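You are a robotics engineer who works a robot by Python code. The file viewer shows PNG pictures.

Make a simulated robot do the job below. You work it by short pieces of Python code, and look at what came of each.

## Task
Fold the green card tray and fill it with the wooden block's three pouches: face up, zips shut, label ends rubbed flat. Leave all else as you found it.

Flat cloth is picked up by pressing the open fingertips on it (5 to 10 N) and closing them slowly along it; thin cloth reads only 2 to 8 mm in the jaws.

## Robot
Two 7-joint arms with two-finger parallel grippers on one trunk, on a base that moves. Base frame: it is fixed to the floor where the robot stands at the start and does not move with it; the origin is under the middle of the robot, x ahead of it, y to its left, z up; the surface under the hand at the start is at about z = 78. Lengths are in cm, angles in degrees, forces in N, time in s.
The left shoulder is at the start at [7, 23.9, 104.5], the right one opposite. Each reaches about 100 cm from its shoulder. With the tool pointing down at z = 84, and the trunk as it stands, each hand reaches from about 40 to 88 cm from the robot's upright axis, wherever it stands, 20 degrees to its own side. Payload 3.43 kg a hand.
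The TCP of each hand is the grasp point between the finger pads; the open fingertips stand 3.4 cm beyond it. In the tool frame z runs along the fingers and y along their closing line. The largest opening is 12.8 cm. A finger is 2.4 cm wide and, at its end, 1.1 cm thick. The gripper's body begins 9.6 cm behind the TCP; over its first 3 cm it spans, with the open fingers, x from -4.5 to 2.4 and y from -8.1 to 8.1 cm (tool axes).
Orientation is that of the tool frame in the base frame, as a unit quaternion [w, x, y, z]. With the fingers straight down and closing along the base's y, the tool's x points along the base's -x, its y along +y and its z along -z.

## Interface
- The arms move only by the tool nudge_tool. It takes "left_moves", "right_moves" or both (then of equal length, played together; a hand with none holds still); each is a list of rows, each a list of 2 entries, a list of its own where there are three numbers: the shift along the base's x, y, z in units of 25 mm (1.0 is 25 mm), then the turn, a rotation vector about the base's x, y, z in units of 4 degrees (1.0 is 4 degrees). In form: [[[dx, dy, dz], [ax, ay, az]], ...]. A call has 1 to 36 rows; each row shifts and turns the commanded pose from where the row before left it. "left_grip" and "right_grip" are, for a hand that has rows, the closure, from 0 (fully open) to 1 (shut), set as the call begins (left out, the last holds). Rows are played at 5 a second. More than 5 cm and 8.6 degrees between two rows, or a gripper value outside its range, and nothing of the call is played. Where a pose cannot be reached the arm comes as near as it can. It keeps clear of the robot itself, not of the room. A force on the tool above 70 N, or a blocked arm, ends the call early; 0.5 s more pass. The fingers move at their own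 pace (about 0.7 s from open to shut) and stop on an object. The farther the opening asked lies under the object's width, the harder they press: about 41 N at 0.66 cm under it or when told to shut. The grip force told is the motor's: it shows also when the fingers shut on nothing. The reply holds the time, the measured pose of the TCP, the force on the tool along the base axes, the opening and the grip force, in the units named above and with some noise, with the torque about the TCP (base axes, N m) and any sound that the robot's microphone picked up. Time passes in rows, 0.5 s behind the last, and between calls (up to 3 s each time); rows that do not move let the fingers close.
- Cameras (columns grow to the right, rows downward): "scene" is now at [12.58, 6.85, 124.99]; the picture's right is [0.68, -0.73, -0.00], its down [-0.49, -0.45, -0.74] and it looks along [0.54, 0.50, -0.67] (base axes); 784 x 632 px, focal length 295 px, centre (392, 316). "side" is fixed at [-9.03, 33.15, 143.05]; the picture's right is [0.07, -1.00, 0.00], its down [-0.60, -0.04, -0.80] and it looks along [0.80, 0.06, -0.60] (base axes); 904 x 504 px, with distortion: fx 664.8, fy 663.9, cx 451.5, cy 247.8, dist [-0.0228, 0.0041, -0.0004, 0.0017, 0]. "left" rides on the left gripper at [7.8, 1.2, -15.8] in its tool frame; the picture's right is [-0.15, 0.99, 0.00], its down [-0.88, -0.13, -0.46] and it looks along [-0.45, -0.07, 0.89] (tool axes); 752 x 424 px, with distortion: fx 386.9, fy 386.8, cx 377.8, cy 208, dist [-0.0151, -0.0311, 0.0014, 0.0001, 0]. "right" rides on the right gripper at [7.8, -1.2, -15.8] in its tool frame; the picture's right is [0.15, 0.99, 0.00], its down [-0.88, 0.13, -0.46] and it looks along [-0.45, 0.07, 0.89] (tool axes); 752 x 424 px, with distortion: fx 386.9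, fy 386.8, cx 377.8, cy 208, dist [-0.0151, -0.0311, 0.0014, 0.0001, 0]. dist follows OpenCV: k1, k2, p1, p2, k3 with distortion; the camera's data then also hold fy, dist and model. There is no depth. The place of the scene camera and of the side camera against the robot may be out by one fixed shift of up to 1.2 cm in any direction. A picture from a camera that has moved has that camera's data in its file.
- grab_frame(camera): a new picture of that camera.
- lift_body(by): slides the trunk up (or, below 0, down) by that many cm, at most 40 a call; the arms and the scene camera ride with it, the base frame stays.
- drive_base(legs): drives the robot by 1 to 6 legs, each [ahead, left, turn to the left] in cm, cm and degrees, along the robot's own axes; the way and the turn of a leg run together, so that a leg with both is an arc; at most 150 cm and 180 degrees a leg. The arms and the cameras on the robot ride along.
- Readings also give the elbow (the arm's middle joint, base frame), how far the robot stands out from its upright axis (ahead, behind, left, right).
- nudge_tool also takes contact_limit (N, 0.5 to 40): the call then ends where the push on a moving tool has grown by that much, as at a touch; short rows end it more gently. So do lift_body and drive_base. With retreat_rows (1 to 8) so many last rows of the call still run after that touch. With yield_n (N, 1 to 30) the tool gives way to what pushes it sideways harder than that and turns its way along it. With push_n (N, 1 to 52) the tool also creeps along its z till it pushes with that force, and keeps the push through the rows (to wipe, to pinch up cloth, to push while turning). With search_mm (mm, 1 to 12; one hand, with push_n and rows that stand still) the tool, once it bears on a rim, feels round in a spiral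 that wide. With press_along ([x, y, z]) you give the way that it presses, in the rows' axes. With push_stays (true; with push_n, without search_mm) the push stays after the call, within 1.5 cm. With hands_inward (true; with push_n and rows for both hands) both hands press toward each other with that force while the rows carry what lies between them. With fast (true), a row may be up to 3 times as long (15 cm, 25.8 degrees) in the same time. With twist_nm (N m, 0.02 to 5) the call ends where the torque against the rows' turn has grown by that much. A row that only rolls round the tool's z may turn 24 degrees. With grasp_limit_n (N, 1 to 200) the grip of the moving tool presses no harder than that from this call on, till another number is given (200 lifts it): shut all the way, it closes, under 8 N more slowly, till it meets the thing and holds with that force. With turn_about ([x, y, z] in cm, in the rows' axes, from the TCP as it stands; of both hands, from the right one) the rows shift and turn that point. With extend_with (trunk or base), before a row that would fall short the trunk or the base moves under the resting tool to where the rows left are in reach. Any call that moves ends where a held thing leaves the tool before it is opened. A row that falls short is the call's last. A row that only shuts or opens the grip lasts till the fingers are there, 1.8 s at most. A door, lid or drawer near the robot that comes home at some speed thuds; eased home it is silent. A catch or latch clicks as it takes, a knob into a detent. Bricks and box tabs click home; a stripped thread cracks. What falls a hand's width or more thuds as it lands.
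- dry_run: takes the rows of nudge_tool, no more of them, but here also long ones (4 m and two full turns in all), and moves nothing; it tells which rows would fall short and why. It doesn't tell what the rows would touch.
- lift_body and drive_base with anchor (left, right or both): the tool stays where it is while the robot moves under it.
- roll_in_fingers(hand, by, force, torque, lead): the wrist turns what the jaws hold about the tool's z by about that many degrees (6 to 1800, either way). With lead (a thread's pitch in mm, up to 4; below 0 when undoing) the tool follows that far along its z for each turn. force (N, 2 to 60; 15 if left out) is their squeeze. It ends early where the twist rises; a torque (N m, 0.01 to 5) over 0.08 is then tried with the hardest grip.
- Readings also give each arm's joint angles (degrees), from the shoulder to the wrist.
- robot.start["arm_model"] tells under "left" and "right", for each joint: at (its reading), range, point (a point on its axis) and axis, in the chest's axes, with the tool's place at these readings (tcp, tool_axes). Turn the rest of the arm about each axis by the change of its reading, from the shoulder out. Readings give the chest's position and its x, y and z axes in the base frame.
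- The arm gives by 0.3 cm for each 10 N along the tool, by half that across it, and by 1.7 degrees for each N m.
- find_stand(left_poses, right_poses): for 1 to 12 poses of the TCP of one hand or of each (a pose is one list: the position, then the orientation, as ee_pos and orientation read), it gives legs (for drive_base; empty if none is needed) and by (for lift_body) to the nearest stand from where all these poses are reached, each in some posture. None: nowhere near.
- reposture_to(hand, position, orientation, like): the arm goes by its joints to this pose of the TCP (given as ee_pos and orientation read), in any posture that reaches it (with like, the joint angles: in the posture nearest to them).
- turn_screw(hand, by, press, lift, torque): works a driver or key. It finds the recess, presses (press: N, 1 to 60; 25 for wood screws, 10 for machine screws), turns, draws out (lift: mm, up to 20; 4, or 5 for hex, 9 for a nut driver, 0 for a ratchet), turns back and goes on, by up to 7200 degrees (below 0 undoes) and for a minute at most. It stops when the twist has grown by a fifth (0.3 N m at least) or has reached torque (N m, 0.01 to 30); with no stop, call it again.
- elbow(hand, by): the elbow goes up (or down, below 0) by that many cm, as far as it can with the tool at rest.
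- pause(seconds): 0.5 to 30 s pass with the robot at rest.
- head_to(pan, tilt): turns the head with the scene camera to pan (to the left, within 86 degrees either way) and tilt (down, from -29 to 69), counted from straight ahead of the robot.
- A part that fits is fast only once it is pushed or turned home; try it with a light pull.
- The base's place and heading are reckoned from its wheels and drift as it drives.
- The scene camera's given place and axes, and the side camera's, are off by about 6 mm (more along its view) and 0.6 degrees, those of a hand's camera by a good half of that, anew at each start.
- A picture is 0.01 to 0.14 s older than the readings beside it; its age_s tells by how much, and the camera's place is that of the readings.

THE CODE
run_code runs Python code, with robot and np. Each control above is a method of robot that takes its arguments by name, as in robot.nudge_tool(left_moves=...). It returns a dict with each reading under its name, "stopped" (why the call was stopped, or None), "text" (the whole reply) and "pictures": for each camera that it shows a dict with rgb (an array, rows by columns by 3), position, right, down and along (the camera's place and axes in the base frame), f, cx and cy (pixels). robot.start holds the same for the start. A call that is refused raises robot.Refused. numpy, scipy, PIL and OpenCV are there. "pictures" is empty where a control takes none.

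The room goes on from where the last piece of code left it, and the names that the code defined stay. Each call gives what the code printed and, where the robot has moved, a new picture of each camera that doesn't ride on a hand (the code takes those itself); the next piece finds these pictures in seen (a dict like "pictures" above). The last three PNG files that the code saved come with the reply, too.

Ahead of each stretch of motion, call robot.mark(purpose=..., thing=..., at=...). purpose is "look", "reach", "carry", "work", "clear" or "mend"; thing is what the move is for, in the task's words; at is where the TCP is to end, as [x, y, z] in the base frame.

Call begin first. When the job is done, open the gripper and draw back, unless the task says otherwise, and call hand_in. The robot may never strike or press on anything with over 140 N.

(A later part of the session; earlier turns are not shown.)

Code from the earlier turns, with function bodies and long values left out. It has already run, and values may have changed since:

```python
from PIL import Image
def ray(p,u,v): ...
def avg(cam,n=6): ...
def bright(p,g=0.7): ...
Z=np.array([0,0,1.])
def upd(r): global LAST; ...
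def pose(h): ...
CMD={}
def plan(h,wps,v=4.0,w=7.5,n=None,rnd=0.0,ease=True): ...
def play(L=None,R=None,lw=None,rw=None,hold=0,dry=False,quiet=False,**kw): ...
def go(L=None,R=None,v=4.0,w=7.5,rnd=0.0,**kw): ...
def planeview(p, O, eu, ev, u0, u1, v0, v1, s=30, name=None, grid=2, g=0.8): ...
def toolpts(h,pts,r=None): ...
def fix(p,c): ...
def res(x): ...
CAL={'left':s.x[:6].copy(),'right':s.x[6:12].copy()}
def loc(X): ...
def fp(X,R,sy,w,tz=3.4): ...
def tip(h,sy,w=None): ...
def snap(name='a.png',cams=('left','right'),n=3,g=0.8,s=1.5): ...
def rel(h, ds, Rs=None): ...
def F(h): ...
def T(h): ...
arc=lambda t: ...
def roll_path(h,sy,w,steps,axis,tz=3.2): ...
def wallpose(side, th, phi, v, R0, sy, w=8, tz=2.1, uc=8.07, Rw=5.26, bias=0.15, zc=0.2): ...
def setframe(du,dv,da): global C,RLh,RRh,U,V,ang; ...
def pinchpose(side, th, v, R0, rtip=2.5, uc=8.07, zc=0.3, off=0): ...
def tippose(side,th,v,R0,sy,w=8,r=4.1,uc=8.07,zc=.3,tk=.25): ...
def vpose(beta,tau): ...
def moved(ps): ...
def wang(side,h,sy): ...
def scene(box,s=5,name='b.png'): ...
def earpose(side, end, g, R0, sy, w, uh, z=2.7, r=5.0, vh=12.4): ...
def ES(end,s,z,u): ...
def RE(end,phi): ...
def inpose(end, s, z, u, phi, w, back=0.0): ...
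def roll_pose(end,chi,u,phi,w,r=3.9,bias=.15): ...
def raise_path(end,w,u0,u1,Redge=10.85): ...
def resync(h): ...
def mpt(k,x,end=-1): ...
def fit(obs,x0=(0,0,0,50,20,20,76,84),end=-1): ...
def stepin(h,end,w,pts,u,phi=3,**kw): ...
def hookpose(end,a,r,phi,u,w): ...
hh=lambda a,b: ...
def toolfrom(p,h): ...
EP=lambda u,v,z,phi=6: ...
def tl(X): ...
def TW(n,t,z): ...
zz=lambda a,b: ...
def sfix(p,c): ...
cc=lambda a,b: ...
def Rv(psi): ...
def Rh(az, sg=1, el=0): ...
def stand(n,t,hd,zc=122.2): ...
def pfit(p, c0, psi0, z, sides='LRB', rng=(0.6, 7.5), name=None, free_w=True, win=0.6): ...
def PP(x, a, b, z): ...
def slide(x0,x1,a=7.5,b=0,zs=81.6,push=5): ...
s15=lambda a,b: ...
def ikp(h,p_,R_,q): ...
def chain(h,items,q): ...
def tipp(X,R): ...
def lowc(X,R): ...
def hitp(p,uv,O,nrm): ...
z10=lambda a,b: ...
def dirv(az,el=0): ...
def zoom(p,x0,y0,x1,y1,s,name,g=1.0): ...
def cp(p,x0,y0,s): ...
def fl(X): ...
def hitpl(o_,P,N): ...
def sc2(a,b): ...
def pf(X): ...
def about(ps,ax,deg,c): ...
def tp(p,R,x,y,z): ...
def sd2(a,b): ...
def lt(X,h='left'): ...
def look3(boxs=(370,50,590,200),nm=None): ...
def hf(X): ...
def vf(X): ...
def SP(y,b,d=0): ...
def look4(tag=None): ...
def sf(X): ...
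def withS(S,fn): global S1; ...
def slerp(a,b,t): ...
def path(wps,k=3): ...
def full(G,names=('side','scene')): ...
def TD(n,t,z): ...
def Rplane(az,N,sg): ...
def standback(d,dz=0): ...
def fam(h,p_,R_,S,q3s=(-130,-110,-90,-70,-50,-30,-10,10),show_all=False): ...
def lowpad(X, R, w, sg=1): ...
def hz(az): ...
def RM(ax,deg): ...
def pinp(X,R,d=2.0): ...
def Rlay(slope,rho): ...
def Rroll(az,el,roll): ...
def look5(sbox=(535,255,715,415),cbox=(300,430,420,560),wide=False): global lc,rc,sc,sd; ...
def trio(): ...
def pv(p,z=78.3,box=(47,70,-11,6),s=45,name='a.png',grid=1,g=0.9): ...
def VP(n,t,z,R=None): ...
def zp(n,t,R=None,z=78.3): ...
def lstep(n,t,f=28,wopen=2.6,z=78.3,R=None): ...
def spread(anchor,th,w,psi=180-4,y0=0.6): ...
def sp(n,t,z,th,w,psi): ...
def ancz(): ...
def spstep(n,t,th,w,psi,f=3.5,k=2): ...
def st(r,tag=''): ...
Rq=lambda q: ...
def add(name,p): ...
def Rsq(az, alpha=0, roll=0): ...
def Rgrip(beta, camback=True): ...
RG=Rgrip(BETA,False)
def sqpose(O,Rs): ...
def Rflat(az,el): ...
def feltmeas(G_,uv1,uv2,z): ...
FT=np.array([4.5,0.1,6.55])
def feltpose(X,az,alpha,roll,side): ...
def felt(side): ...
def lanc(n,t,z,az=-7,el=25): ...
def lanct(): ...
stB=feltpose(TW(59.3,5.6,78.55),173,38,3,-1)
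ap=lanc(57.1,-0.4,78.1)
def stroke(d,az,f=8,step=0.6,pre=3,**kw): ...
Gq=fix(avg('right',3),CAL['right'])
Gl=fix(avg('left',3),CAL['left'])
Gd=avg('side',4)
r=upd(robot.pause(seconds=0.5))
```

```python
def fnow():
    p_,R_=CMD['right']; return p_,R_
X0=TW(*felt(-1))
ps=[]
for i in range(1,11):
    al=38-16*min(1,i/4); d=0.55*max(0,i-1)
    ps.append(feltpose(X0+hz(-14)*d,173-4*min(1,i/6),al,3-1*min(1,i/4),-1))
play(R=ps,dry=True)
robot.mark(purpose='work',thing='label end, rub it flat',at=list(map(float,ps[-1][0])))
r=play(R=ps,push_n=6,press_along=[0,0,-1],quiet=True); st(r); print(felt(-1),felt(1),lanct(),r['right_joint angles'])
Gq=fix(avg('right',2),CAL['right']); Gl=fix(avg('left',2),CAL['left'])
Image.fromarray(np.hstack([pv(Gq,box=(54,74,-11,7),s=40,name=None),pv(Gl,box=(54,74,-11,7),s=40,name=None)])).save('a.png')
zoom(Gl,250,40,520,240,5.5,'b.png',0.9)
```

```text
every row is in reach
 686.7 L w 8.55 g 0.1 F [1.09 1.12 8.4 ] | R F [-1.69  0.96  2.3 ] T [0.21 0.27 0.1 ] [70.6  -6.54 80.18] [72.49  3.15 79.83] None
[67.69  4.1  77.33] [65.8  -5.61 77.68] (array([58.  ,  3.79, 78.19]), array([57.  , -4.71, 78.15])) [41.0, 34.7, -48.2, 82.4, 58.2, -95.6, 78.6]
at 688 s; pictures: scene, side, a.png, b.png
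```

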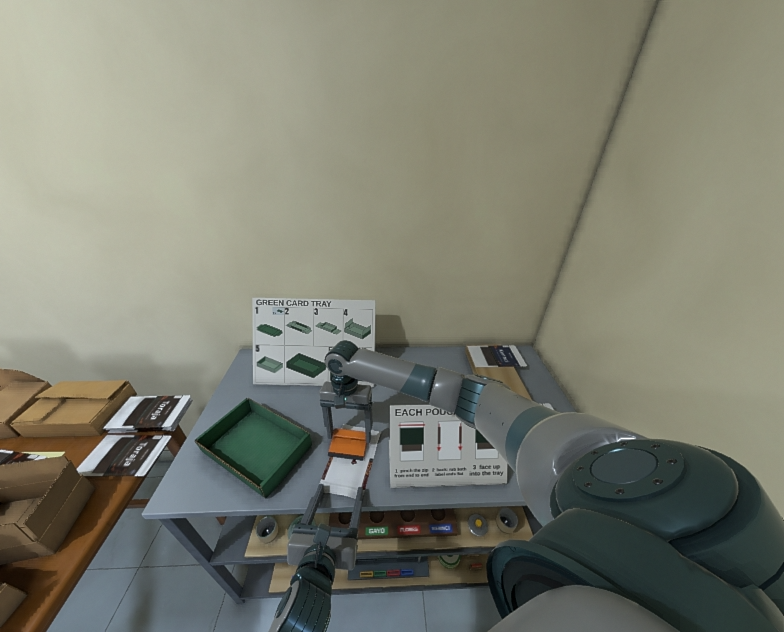

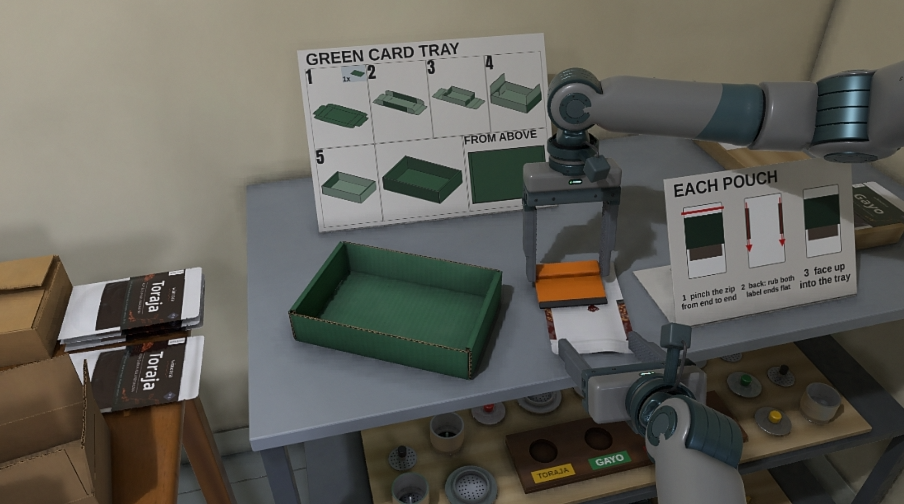

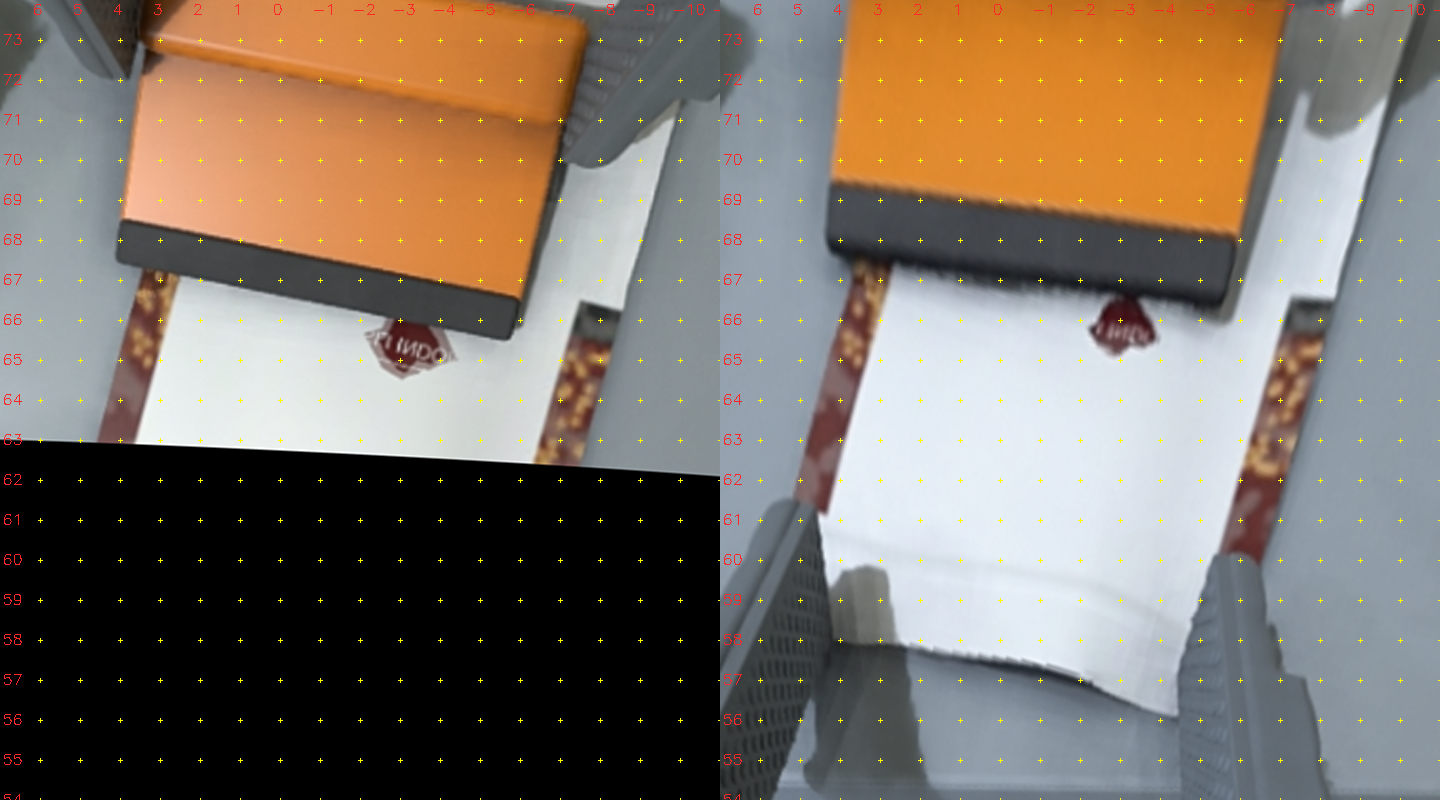

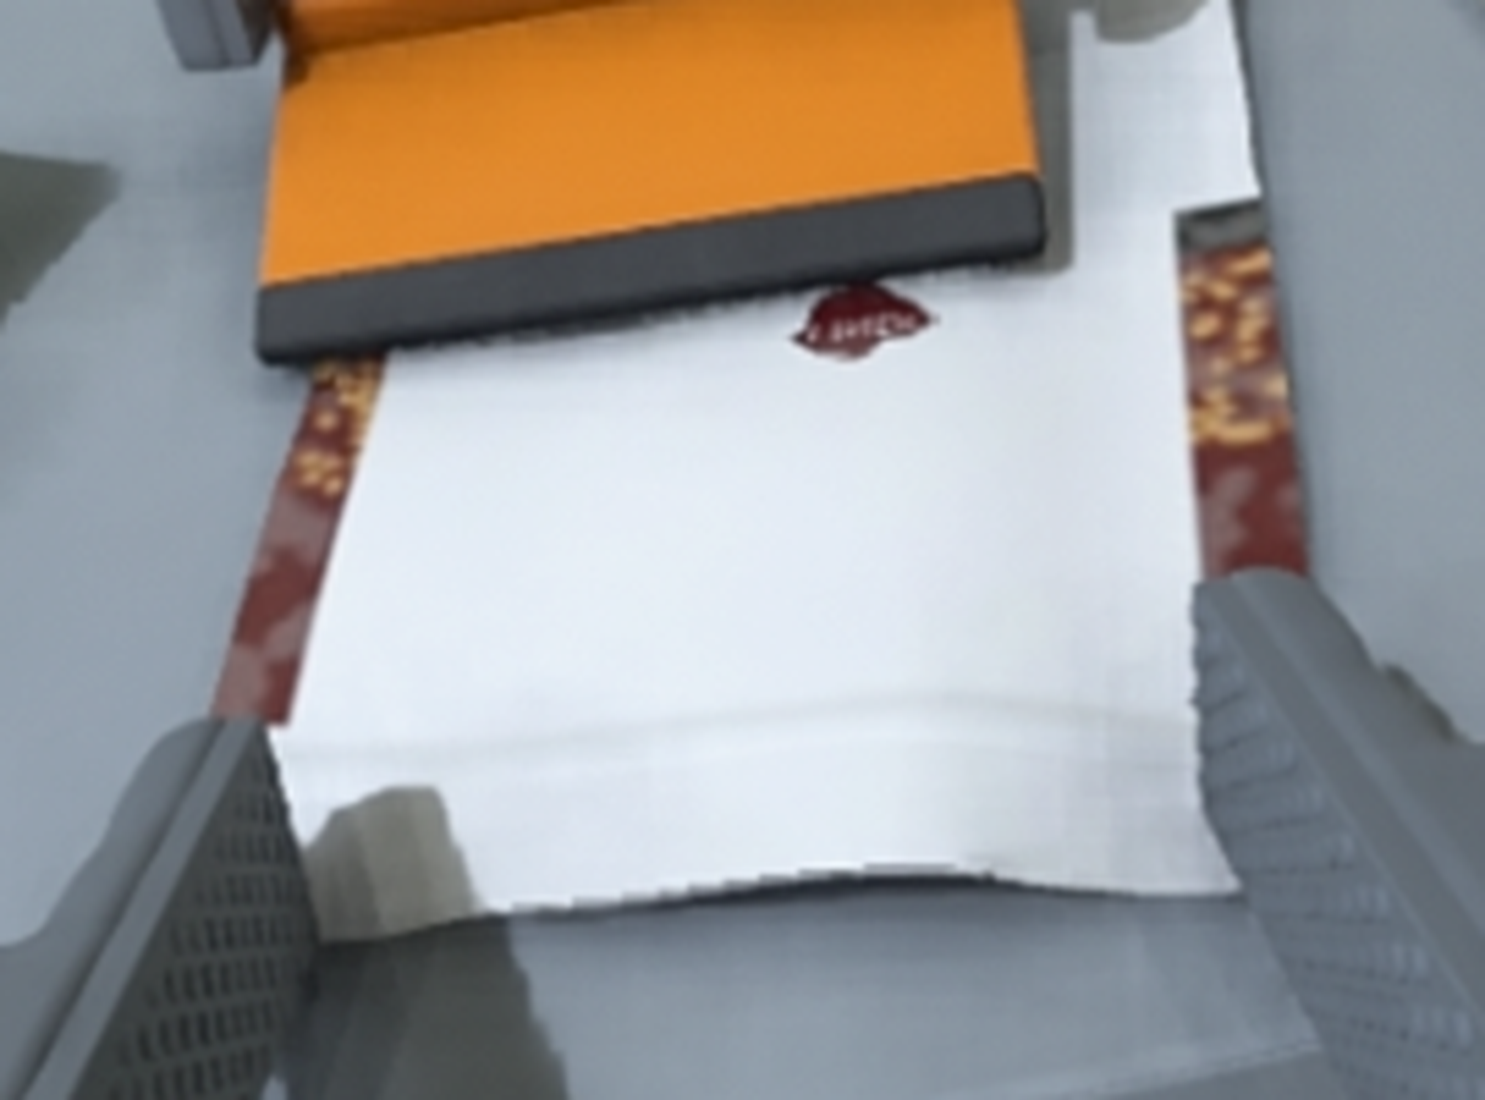

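```python
X0=TW(*felt(-1))
ps=[feltpose(X0+hz(-20)*0.55*max(0,i-1),169,22,2+2*min(1,i/2),-1) for i in range(1,10)]
robot.mark(purpose='work',thing='label end, rub it flat',at=list(map(float,ps[-1][0])))
r=play(R=ps,push_n=6,press_along=[0,0,-1],quiet=True); st(r); print(felt(-1),felt(1),lanct(),r['right_joint angles'])
Gq=fix(avg('right',2),CAL['right']); Gl=fix(avg('left',3),CAL['left'])
Image.fromarray(np.hstack([pv(Gq,box=(56,76,-11,7),s=40,name=None),pv(Gl,box=(56,76,-11,7),s=40,name=None)])).save('a.png')
zoom(Gl,250,20,520,220,5.5,'b.png',0.9)
Image.fromarray(bright(Gq,0.8)['rgb']).resize((1504,848),Image.LANCZOS).save('c.png')
```

```text
689.8 L w 8.55 g 0.0 F [0.98 0.11 7.9 ] | R F [-2.31  0.32  4.4 ] T [0.33 0.31 0.07] [74.81 -7.95 80.03] [76.71  1.72 79.38] None
[71.89  2.61 76.89] [69.99 -7.08 77.55] (array([57.99,  3.78, 78.19]), array([56.95, -4.71, 78.15])) [44.2, 33.8, -48.3, 73.3, 58.4, -95.4, 72.3]
at 691 s; pictures: scene, side, a.png, b.png, c.png
```

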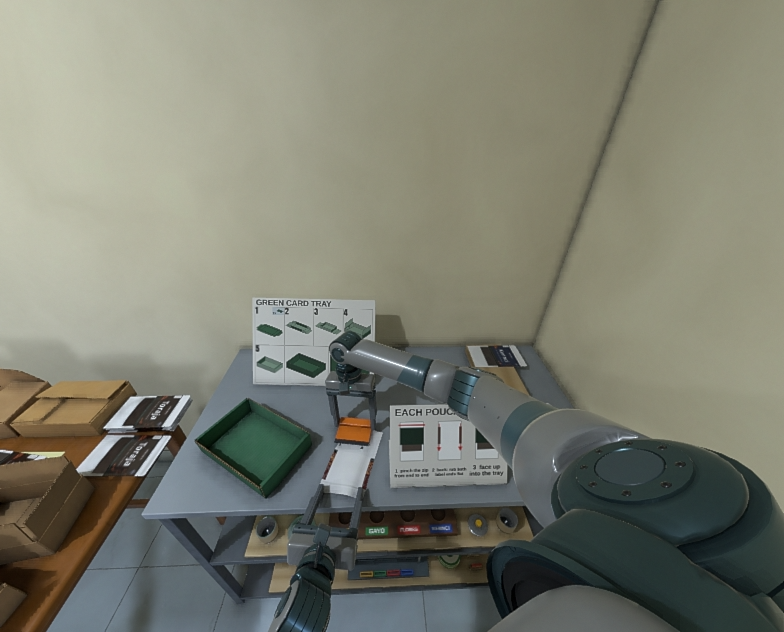

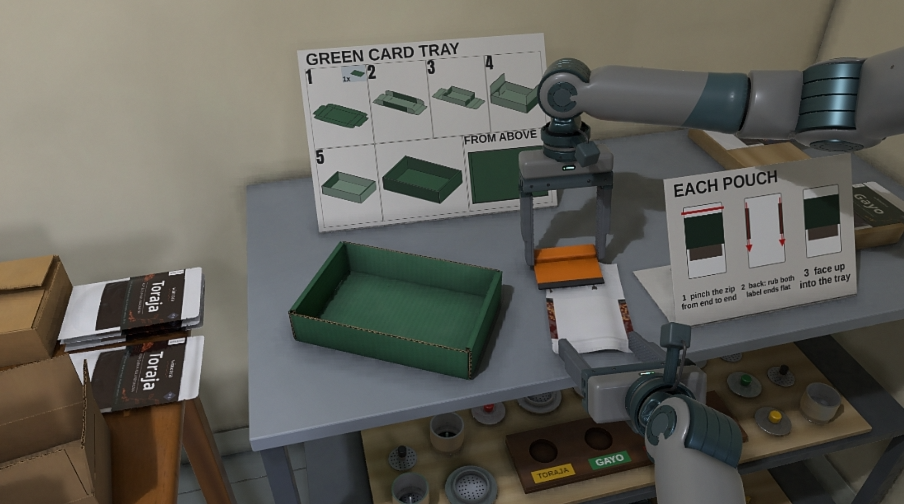

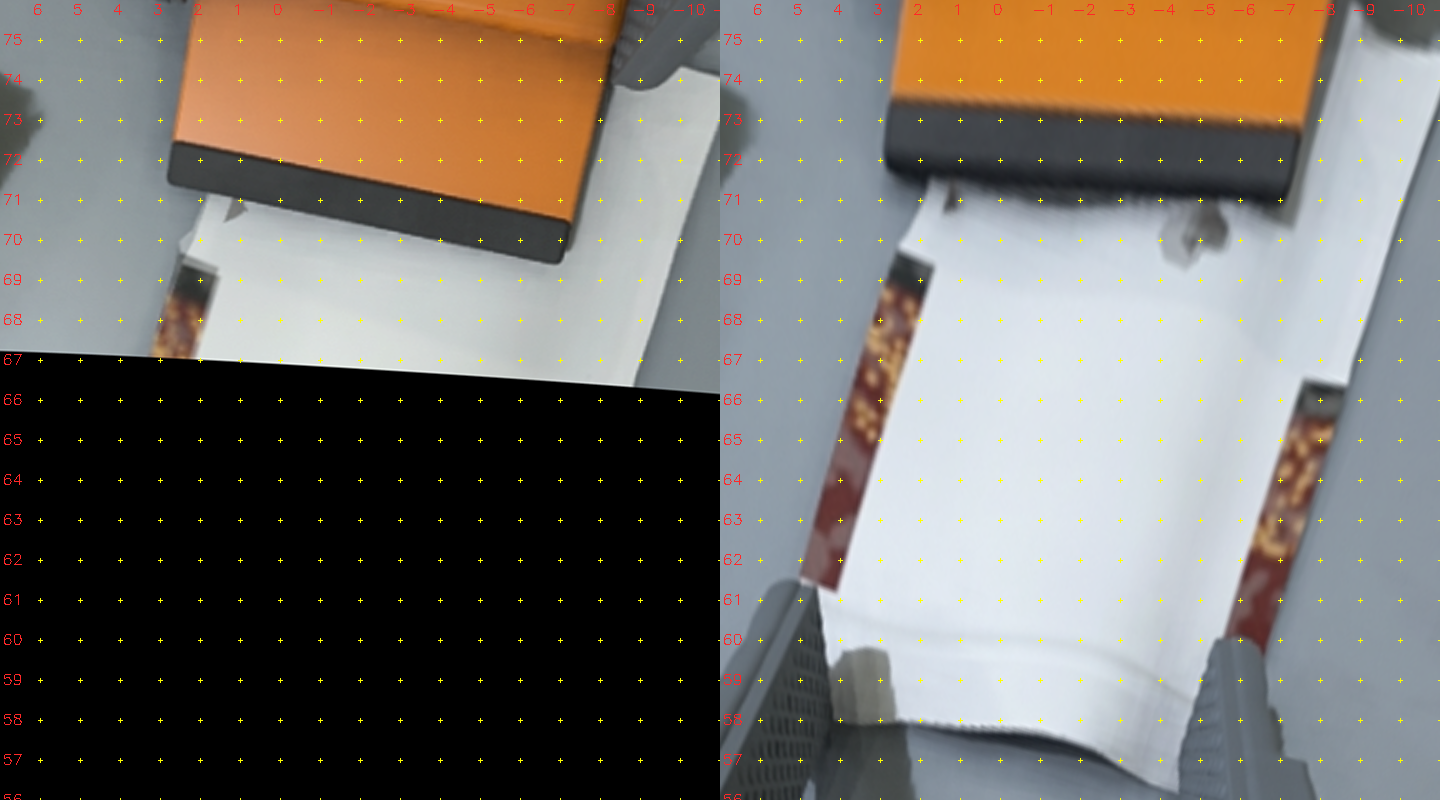

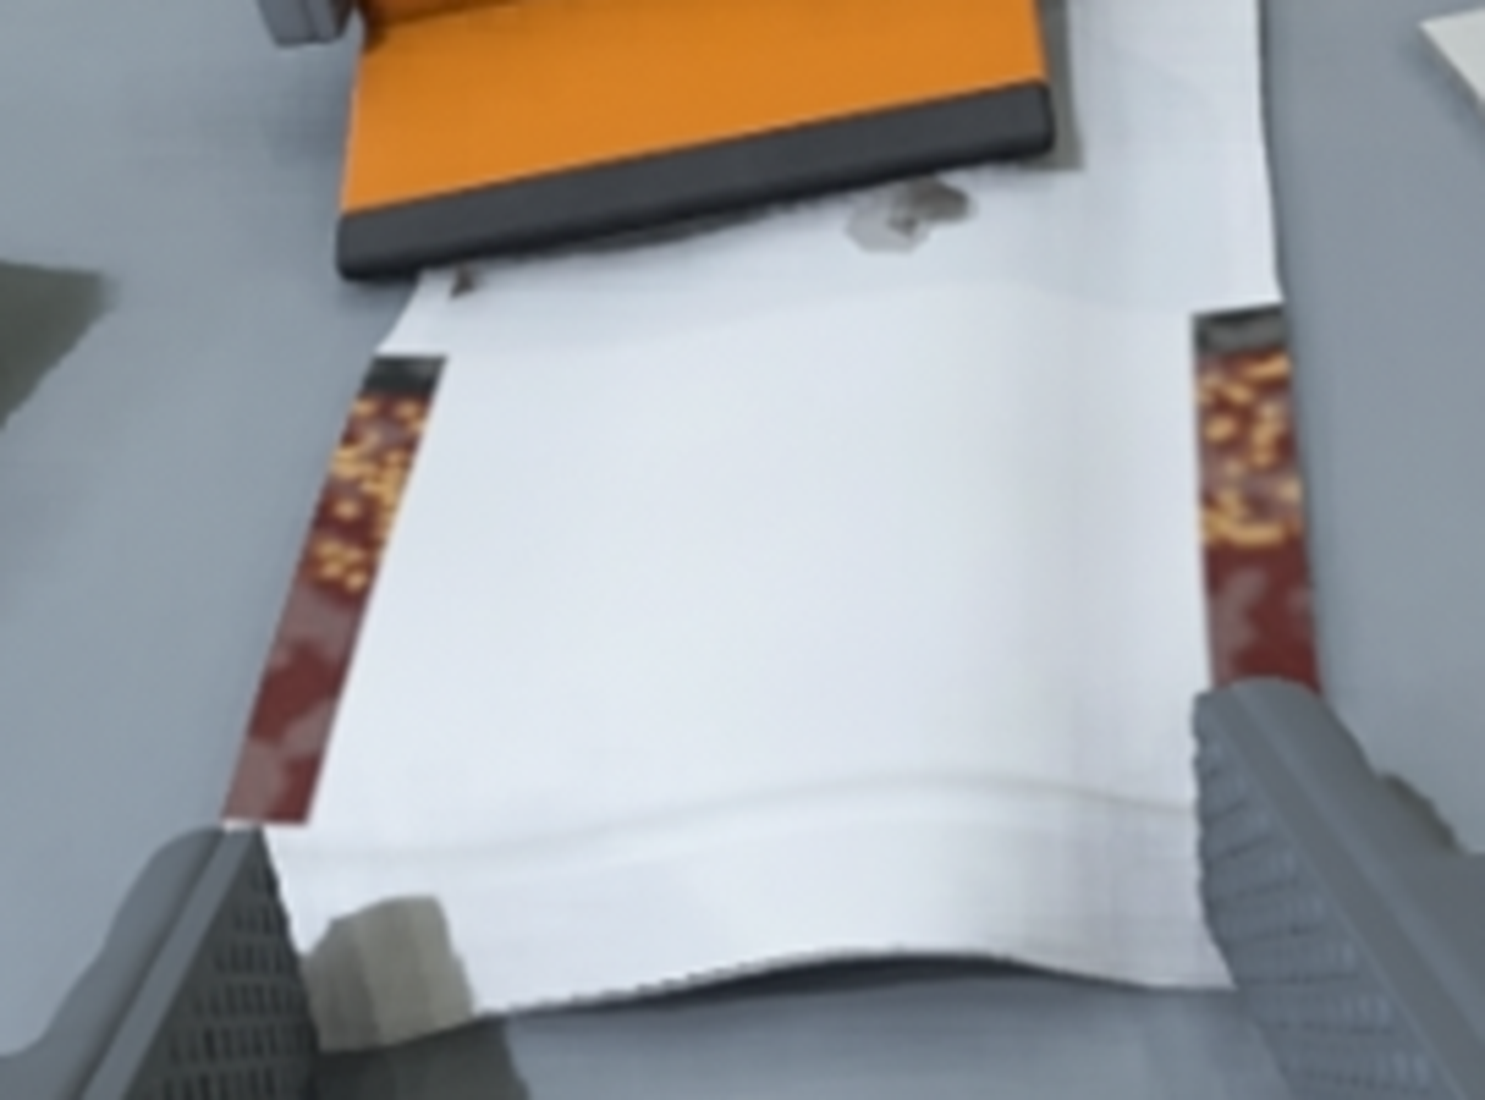

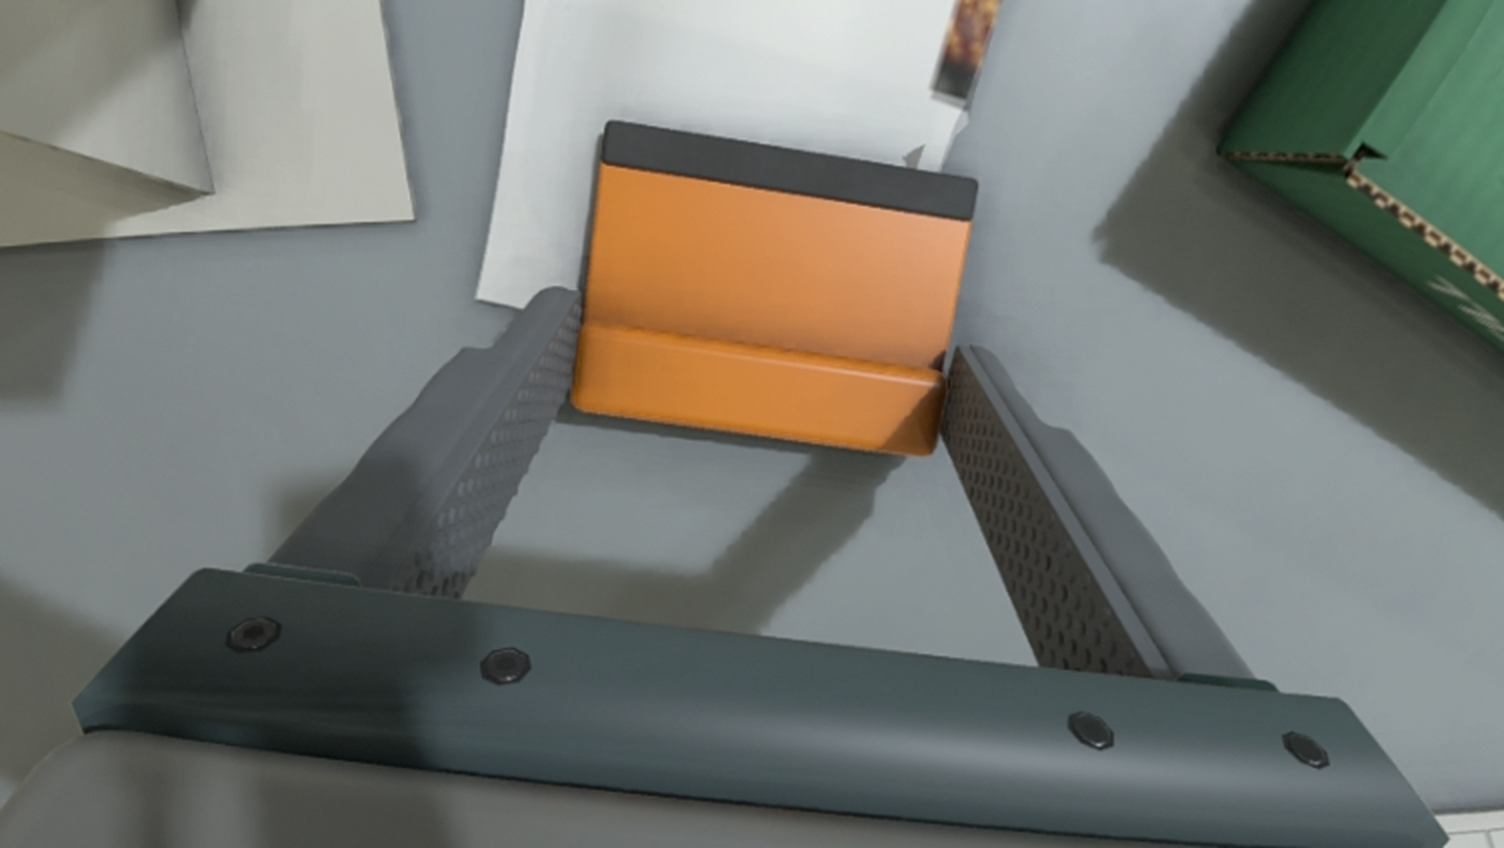

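```python
def feltcal(G_,uvA,uvB,L=9.92):
    # felt top corners in the picture -> tool frame
    p_,R_=pose('right'); o,d1=ray(G_,*uvA); o,d2=ray(G_,*uvB)
    o=R_.T@(o-p_); d1=R_.T@d1; d2=R_.T@d2
    from scipy.optimize import least_squares
    def f(v):
        a=o+d1*v[0]; b=o+d2*v[1]; m=(a+b)/2
        return [np.hypot(m[0]-GP[0],m[2]-GP[1])-GR,(a-b)[2]*0.3,(a-b)[0]*0.3,0.3*(np.linalg.norm(a-b)-L)]
    s=least_squares(f,[22,22]); a=o+d1*s.x[0]; b=o+d2*s.x[1]; m=(a+b)/2
    return m,np.degrees(np.arctan2(m[2]-GP[1],m[0]-GP[0])),np.linalg.norm(a-b)
GP=np.array([-0.35,3.0]); GR=np.hypot(4.65-GP[0],6.35-GP[1]); A00=np.degrees(np.arctan2(6.35-GP[1],4.65-GP[0]))
m,ang,Ln=feltcal(Gq,(606/2,120/2),(980/2,180/2)); print(m,ang,A00,Ln)
def setgrip(ang):
    global RG,FT
    d=ang-A00; RG=Rgrip(30+d,False); v=np.array([4.5,6.55])-GP; c,s=np.cos(np.radians(d)),np.sin(np.radians(d))
    w=GP+np.array([c*v[0]-s*v[1],s*v[0]+c*v[1]]); FT=np.array([w[0],0.1,w[1]]); print('beta',30+d,'FT',FT.round(2))
setgrip(ang); print(felt(-1),felt(1))
hovA=feltpose(TW(60.5,-5.0,80.6),175,27,-6,1)
up=(CMD['right'][0]+Z*2.2,CMD['right'][1])
robot.mark(purpose='reach',thing='right label end',at=list(map(float,hovA[0])))
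r=go(R=[up,hovA],v=2.5,w=6,rnd=1.0,quiet=True); st(r); print(felt(-1),felt(1),lanct(),r['right_joint angles'])
Gq=fix(avg('right',2),CAL['right']); Gl=fix(avg('left',2),CAL['left']); Gd=avg('side',3)
Image.fromarray(np.hstack([pv(Gq,box=(54,78,-12,7),s=36,name=None),pv(Gl,box=(54,78,-12,7),s=36,name=None)])).save('a.png')
zoom(Gd,505,230,705,380,6,'b.png',0.9)
```

```text
[5.24 0.16 5.21] 21.56012949410143 33.82208521749396 9.958668203549356
beta 17.738044276607475 FT [5.14 0.1  5.44]
[71.43  2.78 78.08] [69.53 -6.91 78.74]
 693.3 L w 8.54 g 0.0 F [-1.12  1.41  8.6 ] | R F [-0.39  1.39 -0.6 ] T [-0.    0.02  0.02] [65.12 -6.   83.38] [66.03  3.79 84.37] None
[61.37  4.62 81.51] [60.46 -5.19 80.52] (array([57.96,  3.91, 78.25]), array([56.9 , -4.56, 78.24])) [33.6, 39.7, -51.1, 112.6, 40.7, -95.6, 93.4]
at 696 s; pictures: scene, side, a.png, b.png
```

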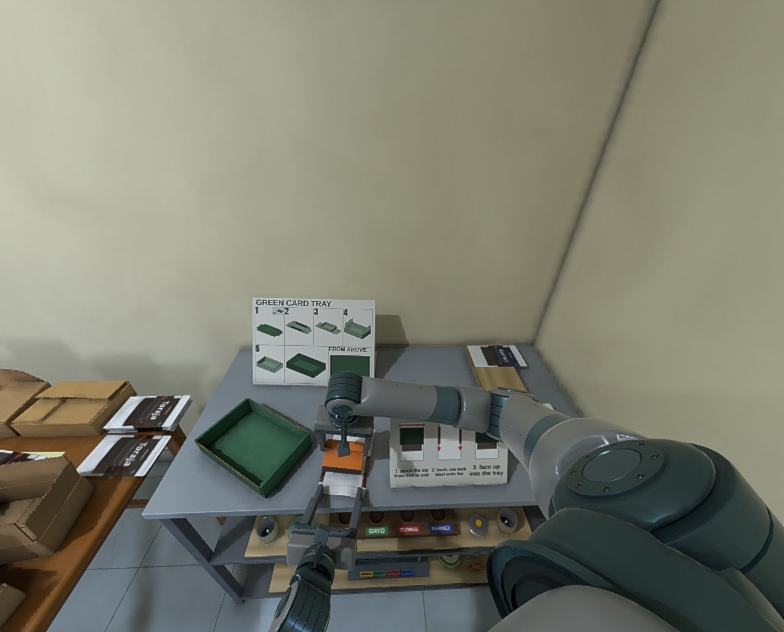

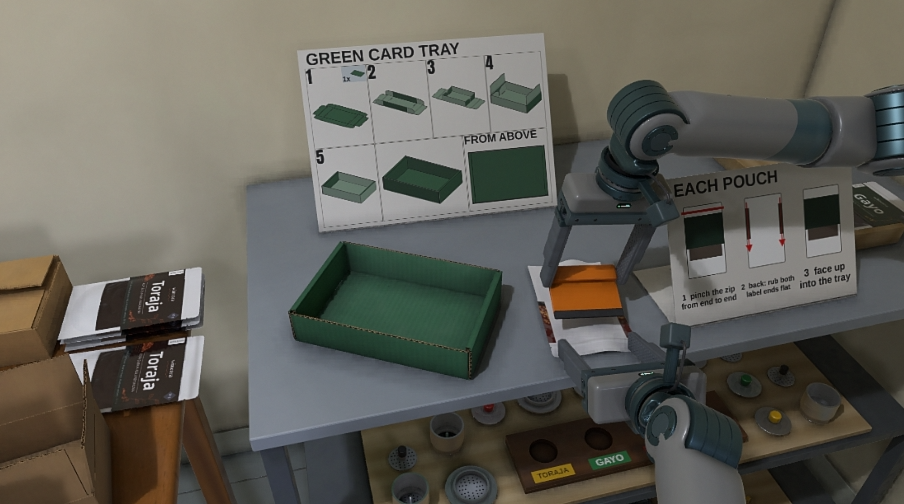

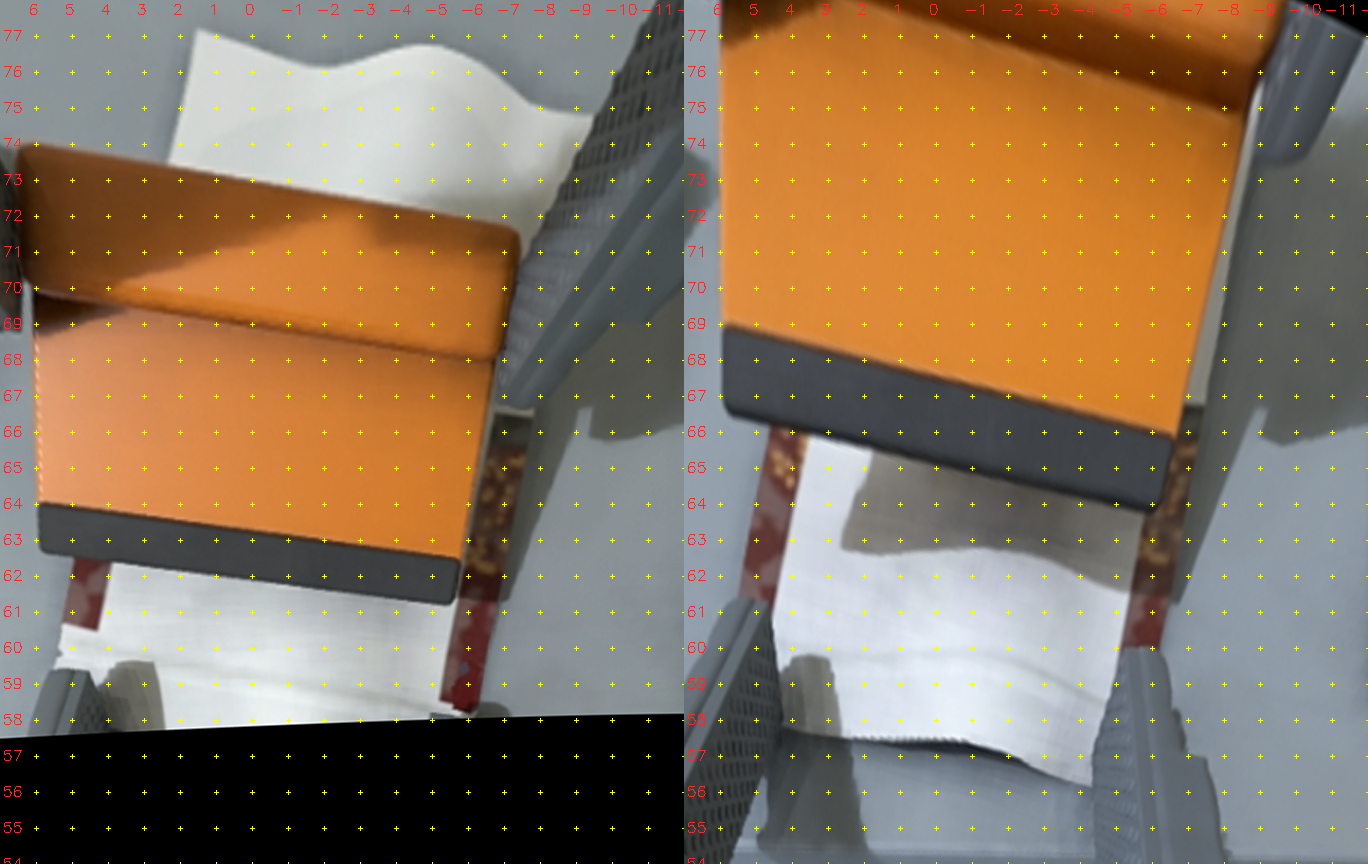

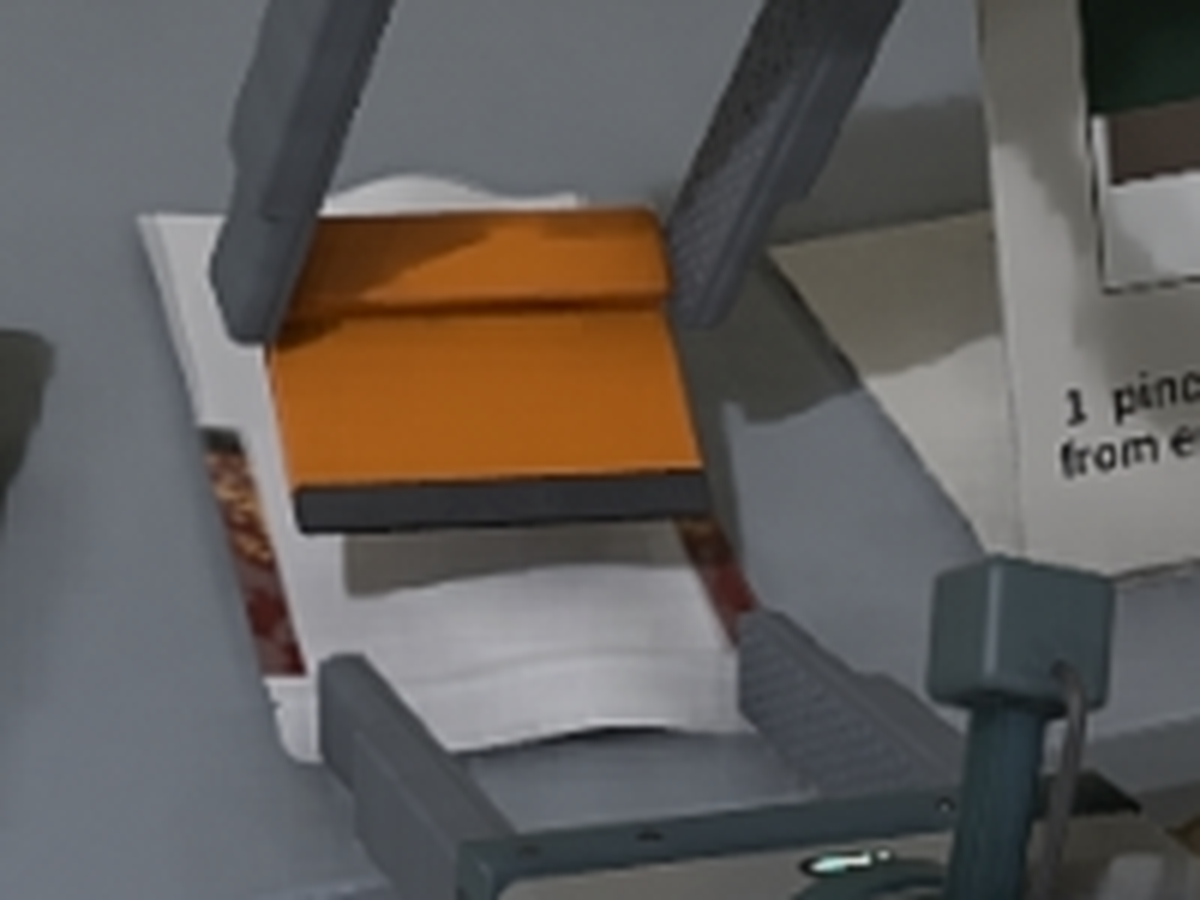

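```python
w1=feltpose(TW(59.0,-5.7,79.2),170,30,-7,1); w2=feltpose(TW(57.9,-5.55,78.35),170,30,-7,1)
robot.mark(purpose='reach',thing='right label end',at=list(map(float,w2[0])))
r=go(R=[w1,w2],v=1.2,w=4,rnd=0.5,quiet=True); st(r); print(felt(-1),felt(1))
Gq0=fix(avg('right',1),CAL['right'])
r=stroke(5.0,-10,f=6.5,step=0.6,pre=2)
Gq=fix(avg('right',1),CAL['right']); Gl=fix(avg('left',2),CAL['left'])
Image.fromarray(np.hstack([pv(Gq0,box=(54,72,-10,0),s=45,name=None),pv(Gq,box=(54,72,-10,0),s=45,name=None),pv(Gl,box=(54,72,-10,0),s=45,name=None)])).save('a.png')
```

```text
697.6 L w 8.54 g 0.1 F [-0.97  1.57  7.6 ] | R F [-0.18 -0.89 -0.7 ] T [-0.03  0.02  0.01] [62.51 -7.06 81.55] [64.28  2.6  82.66] None
[59.88  3.87 79.56] [58.11 -5.8  78.45]
 700.8 L w 8.61 g 0.5 F [-0.52 -1.3   7.8 ] | R F [-1.21  0.49  4.3 ] T [-0.12  0.3  -0.04] [67.3  -7.8  80.53] [69.05  1.85 81.62] None
[64.63  3.12 78.54] [62.87 -6.56 77.45] (array([57.91,  3.82, 78.1 ]), array([56.89, -4.73, 78.1 ]))
at 702 s; pictures: scene, side, a.png
```

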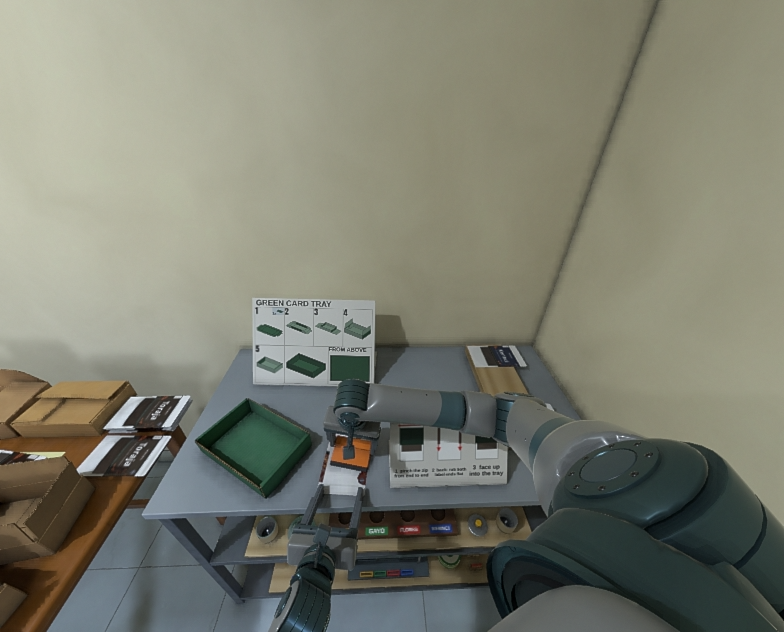

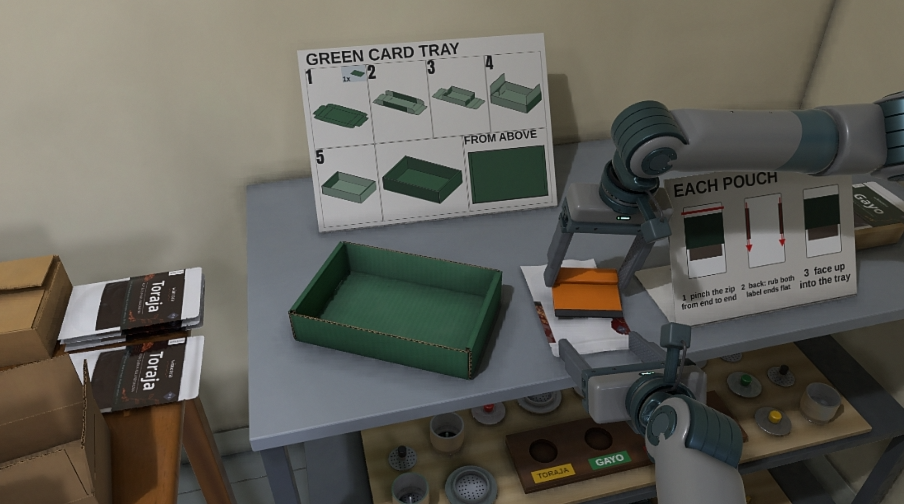

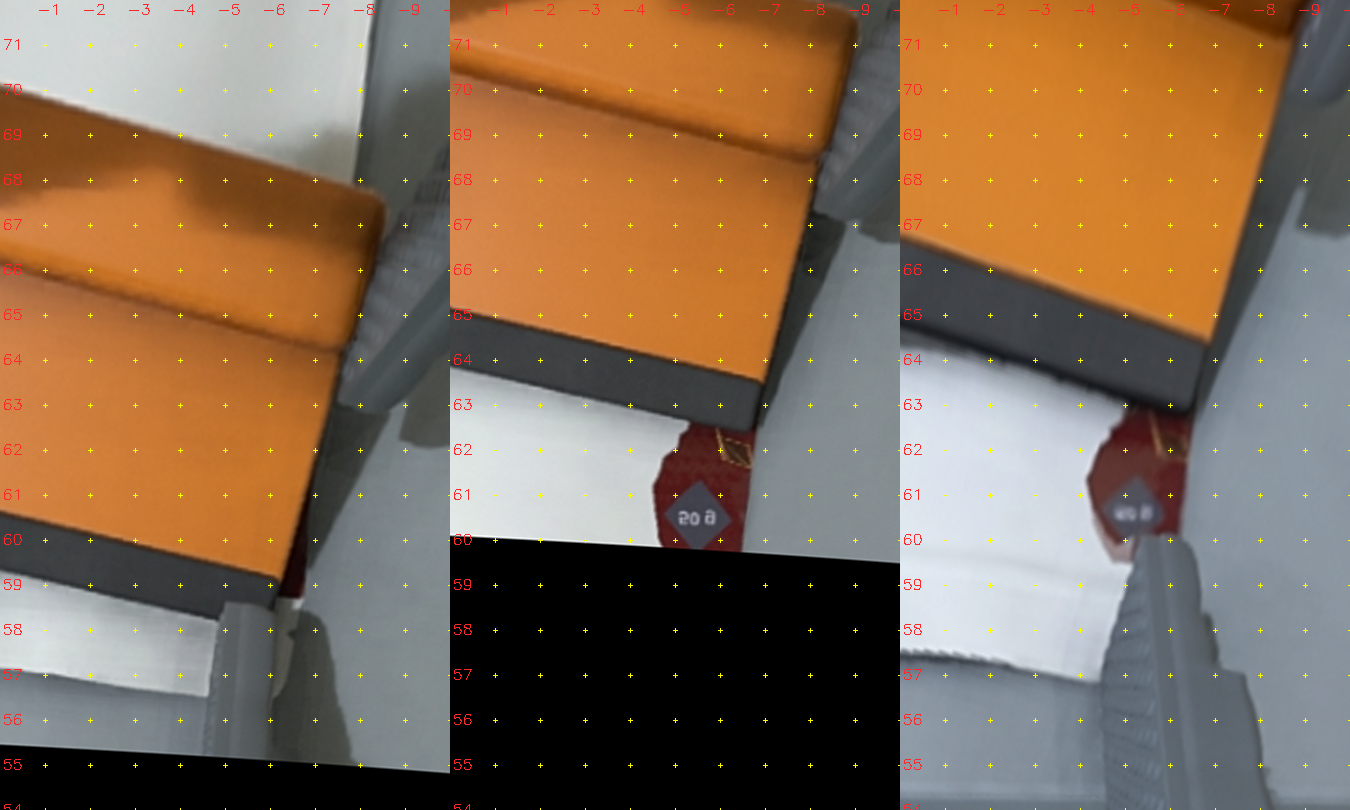

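```python
r=stroke(6.0,0,f=6.0,step=0.7,pre=1)
Gq0=fix(avg('right',1),CAL['right']); Gl0=fix(avg('left',1),CAL['left'])
up=(CMD['right'][0]+Z*2.5,CMD['right'][1])
robot.mark(purpose='clear',thing='squeegee off the label end',at=list(map(float,up[0])))
r=play(R=plan('right',[up],n=2),quiet=True); st(r)
Gq=fix(avg('right',1),CAL['right']); Gl=fix(avg('left',3),CAL['left'])
Image.fromarray(np.hstack([pv(Gl0,box=(55,73,-10,7),s=42,name=None),pv(Gl,box=(55,73,-10,7),s=42,name=None)])).save('a.png')
zoom(Gl,250,20,520,220,5.5,'b.png',0.9)
Image.fromarray(bright(Gq,0.8)['rgb']).resize((1504,848),Image.LANCZOS).save('c.png')
```

```text
704.9 L w 8.59 g 0.1 F [ 1.85 -1.43  8.5 ] | R F [-1.69  0.96  2.1 ] T [-0.07  0.2  -0.07] [73.26 -7.77 80.2 ] [75.01  1.89 81.28] None
[70.59  3.15 78.2 ] [68.82 -6.53 77.13] (array([57.97,  3.85, 78.08]), array([56.96, -4.68, 78.08]))
 706.5 L w 8.6 g 0.0 F [ 0.42 -0.66 10.1 ] | R F [-0.92  0.08 -0.9 ] T [ 0.04 -0.02  0.02] [73.41 -7.97 82.6 ] [75.17  1.68 83.73] None
at 706 s; pictures: scene, side, a.png, b.png, c.png
```

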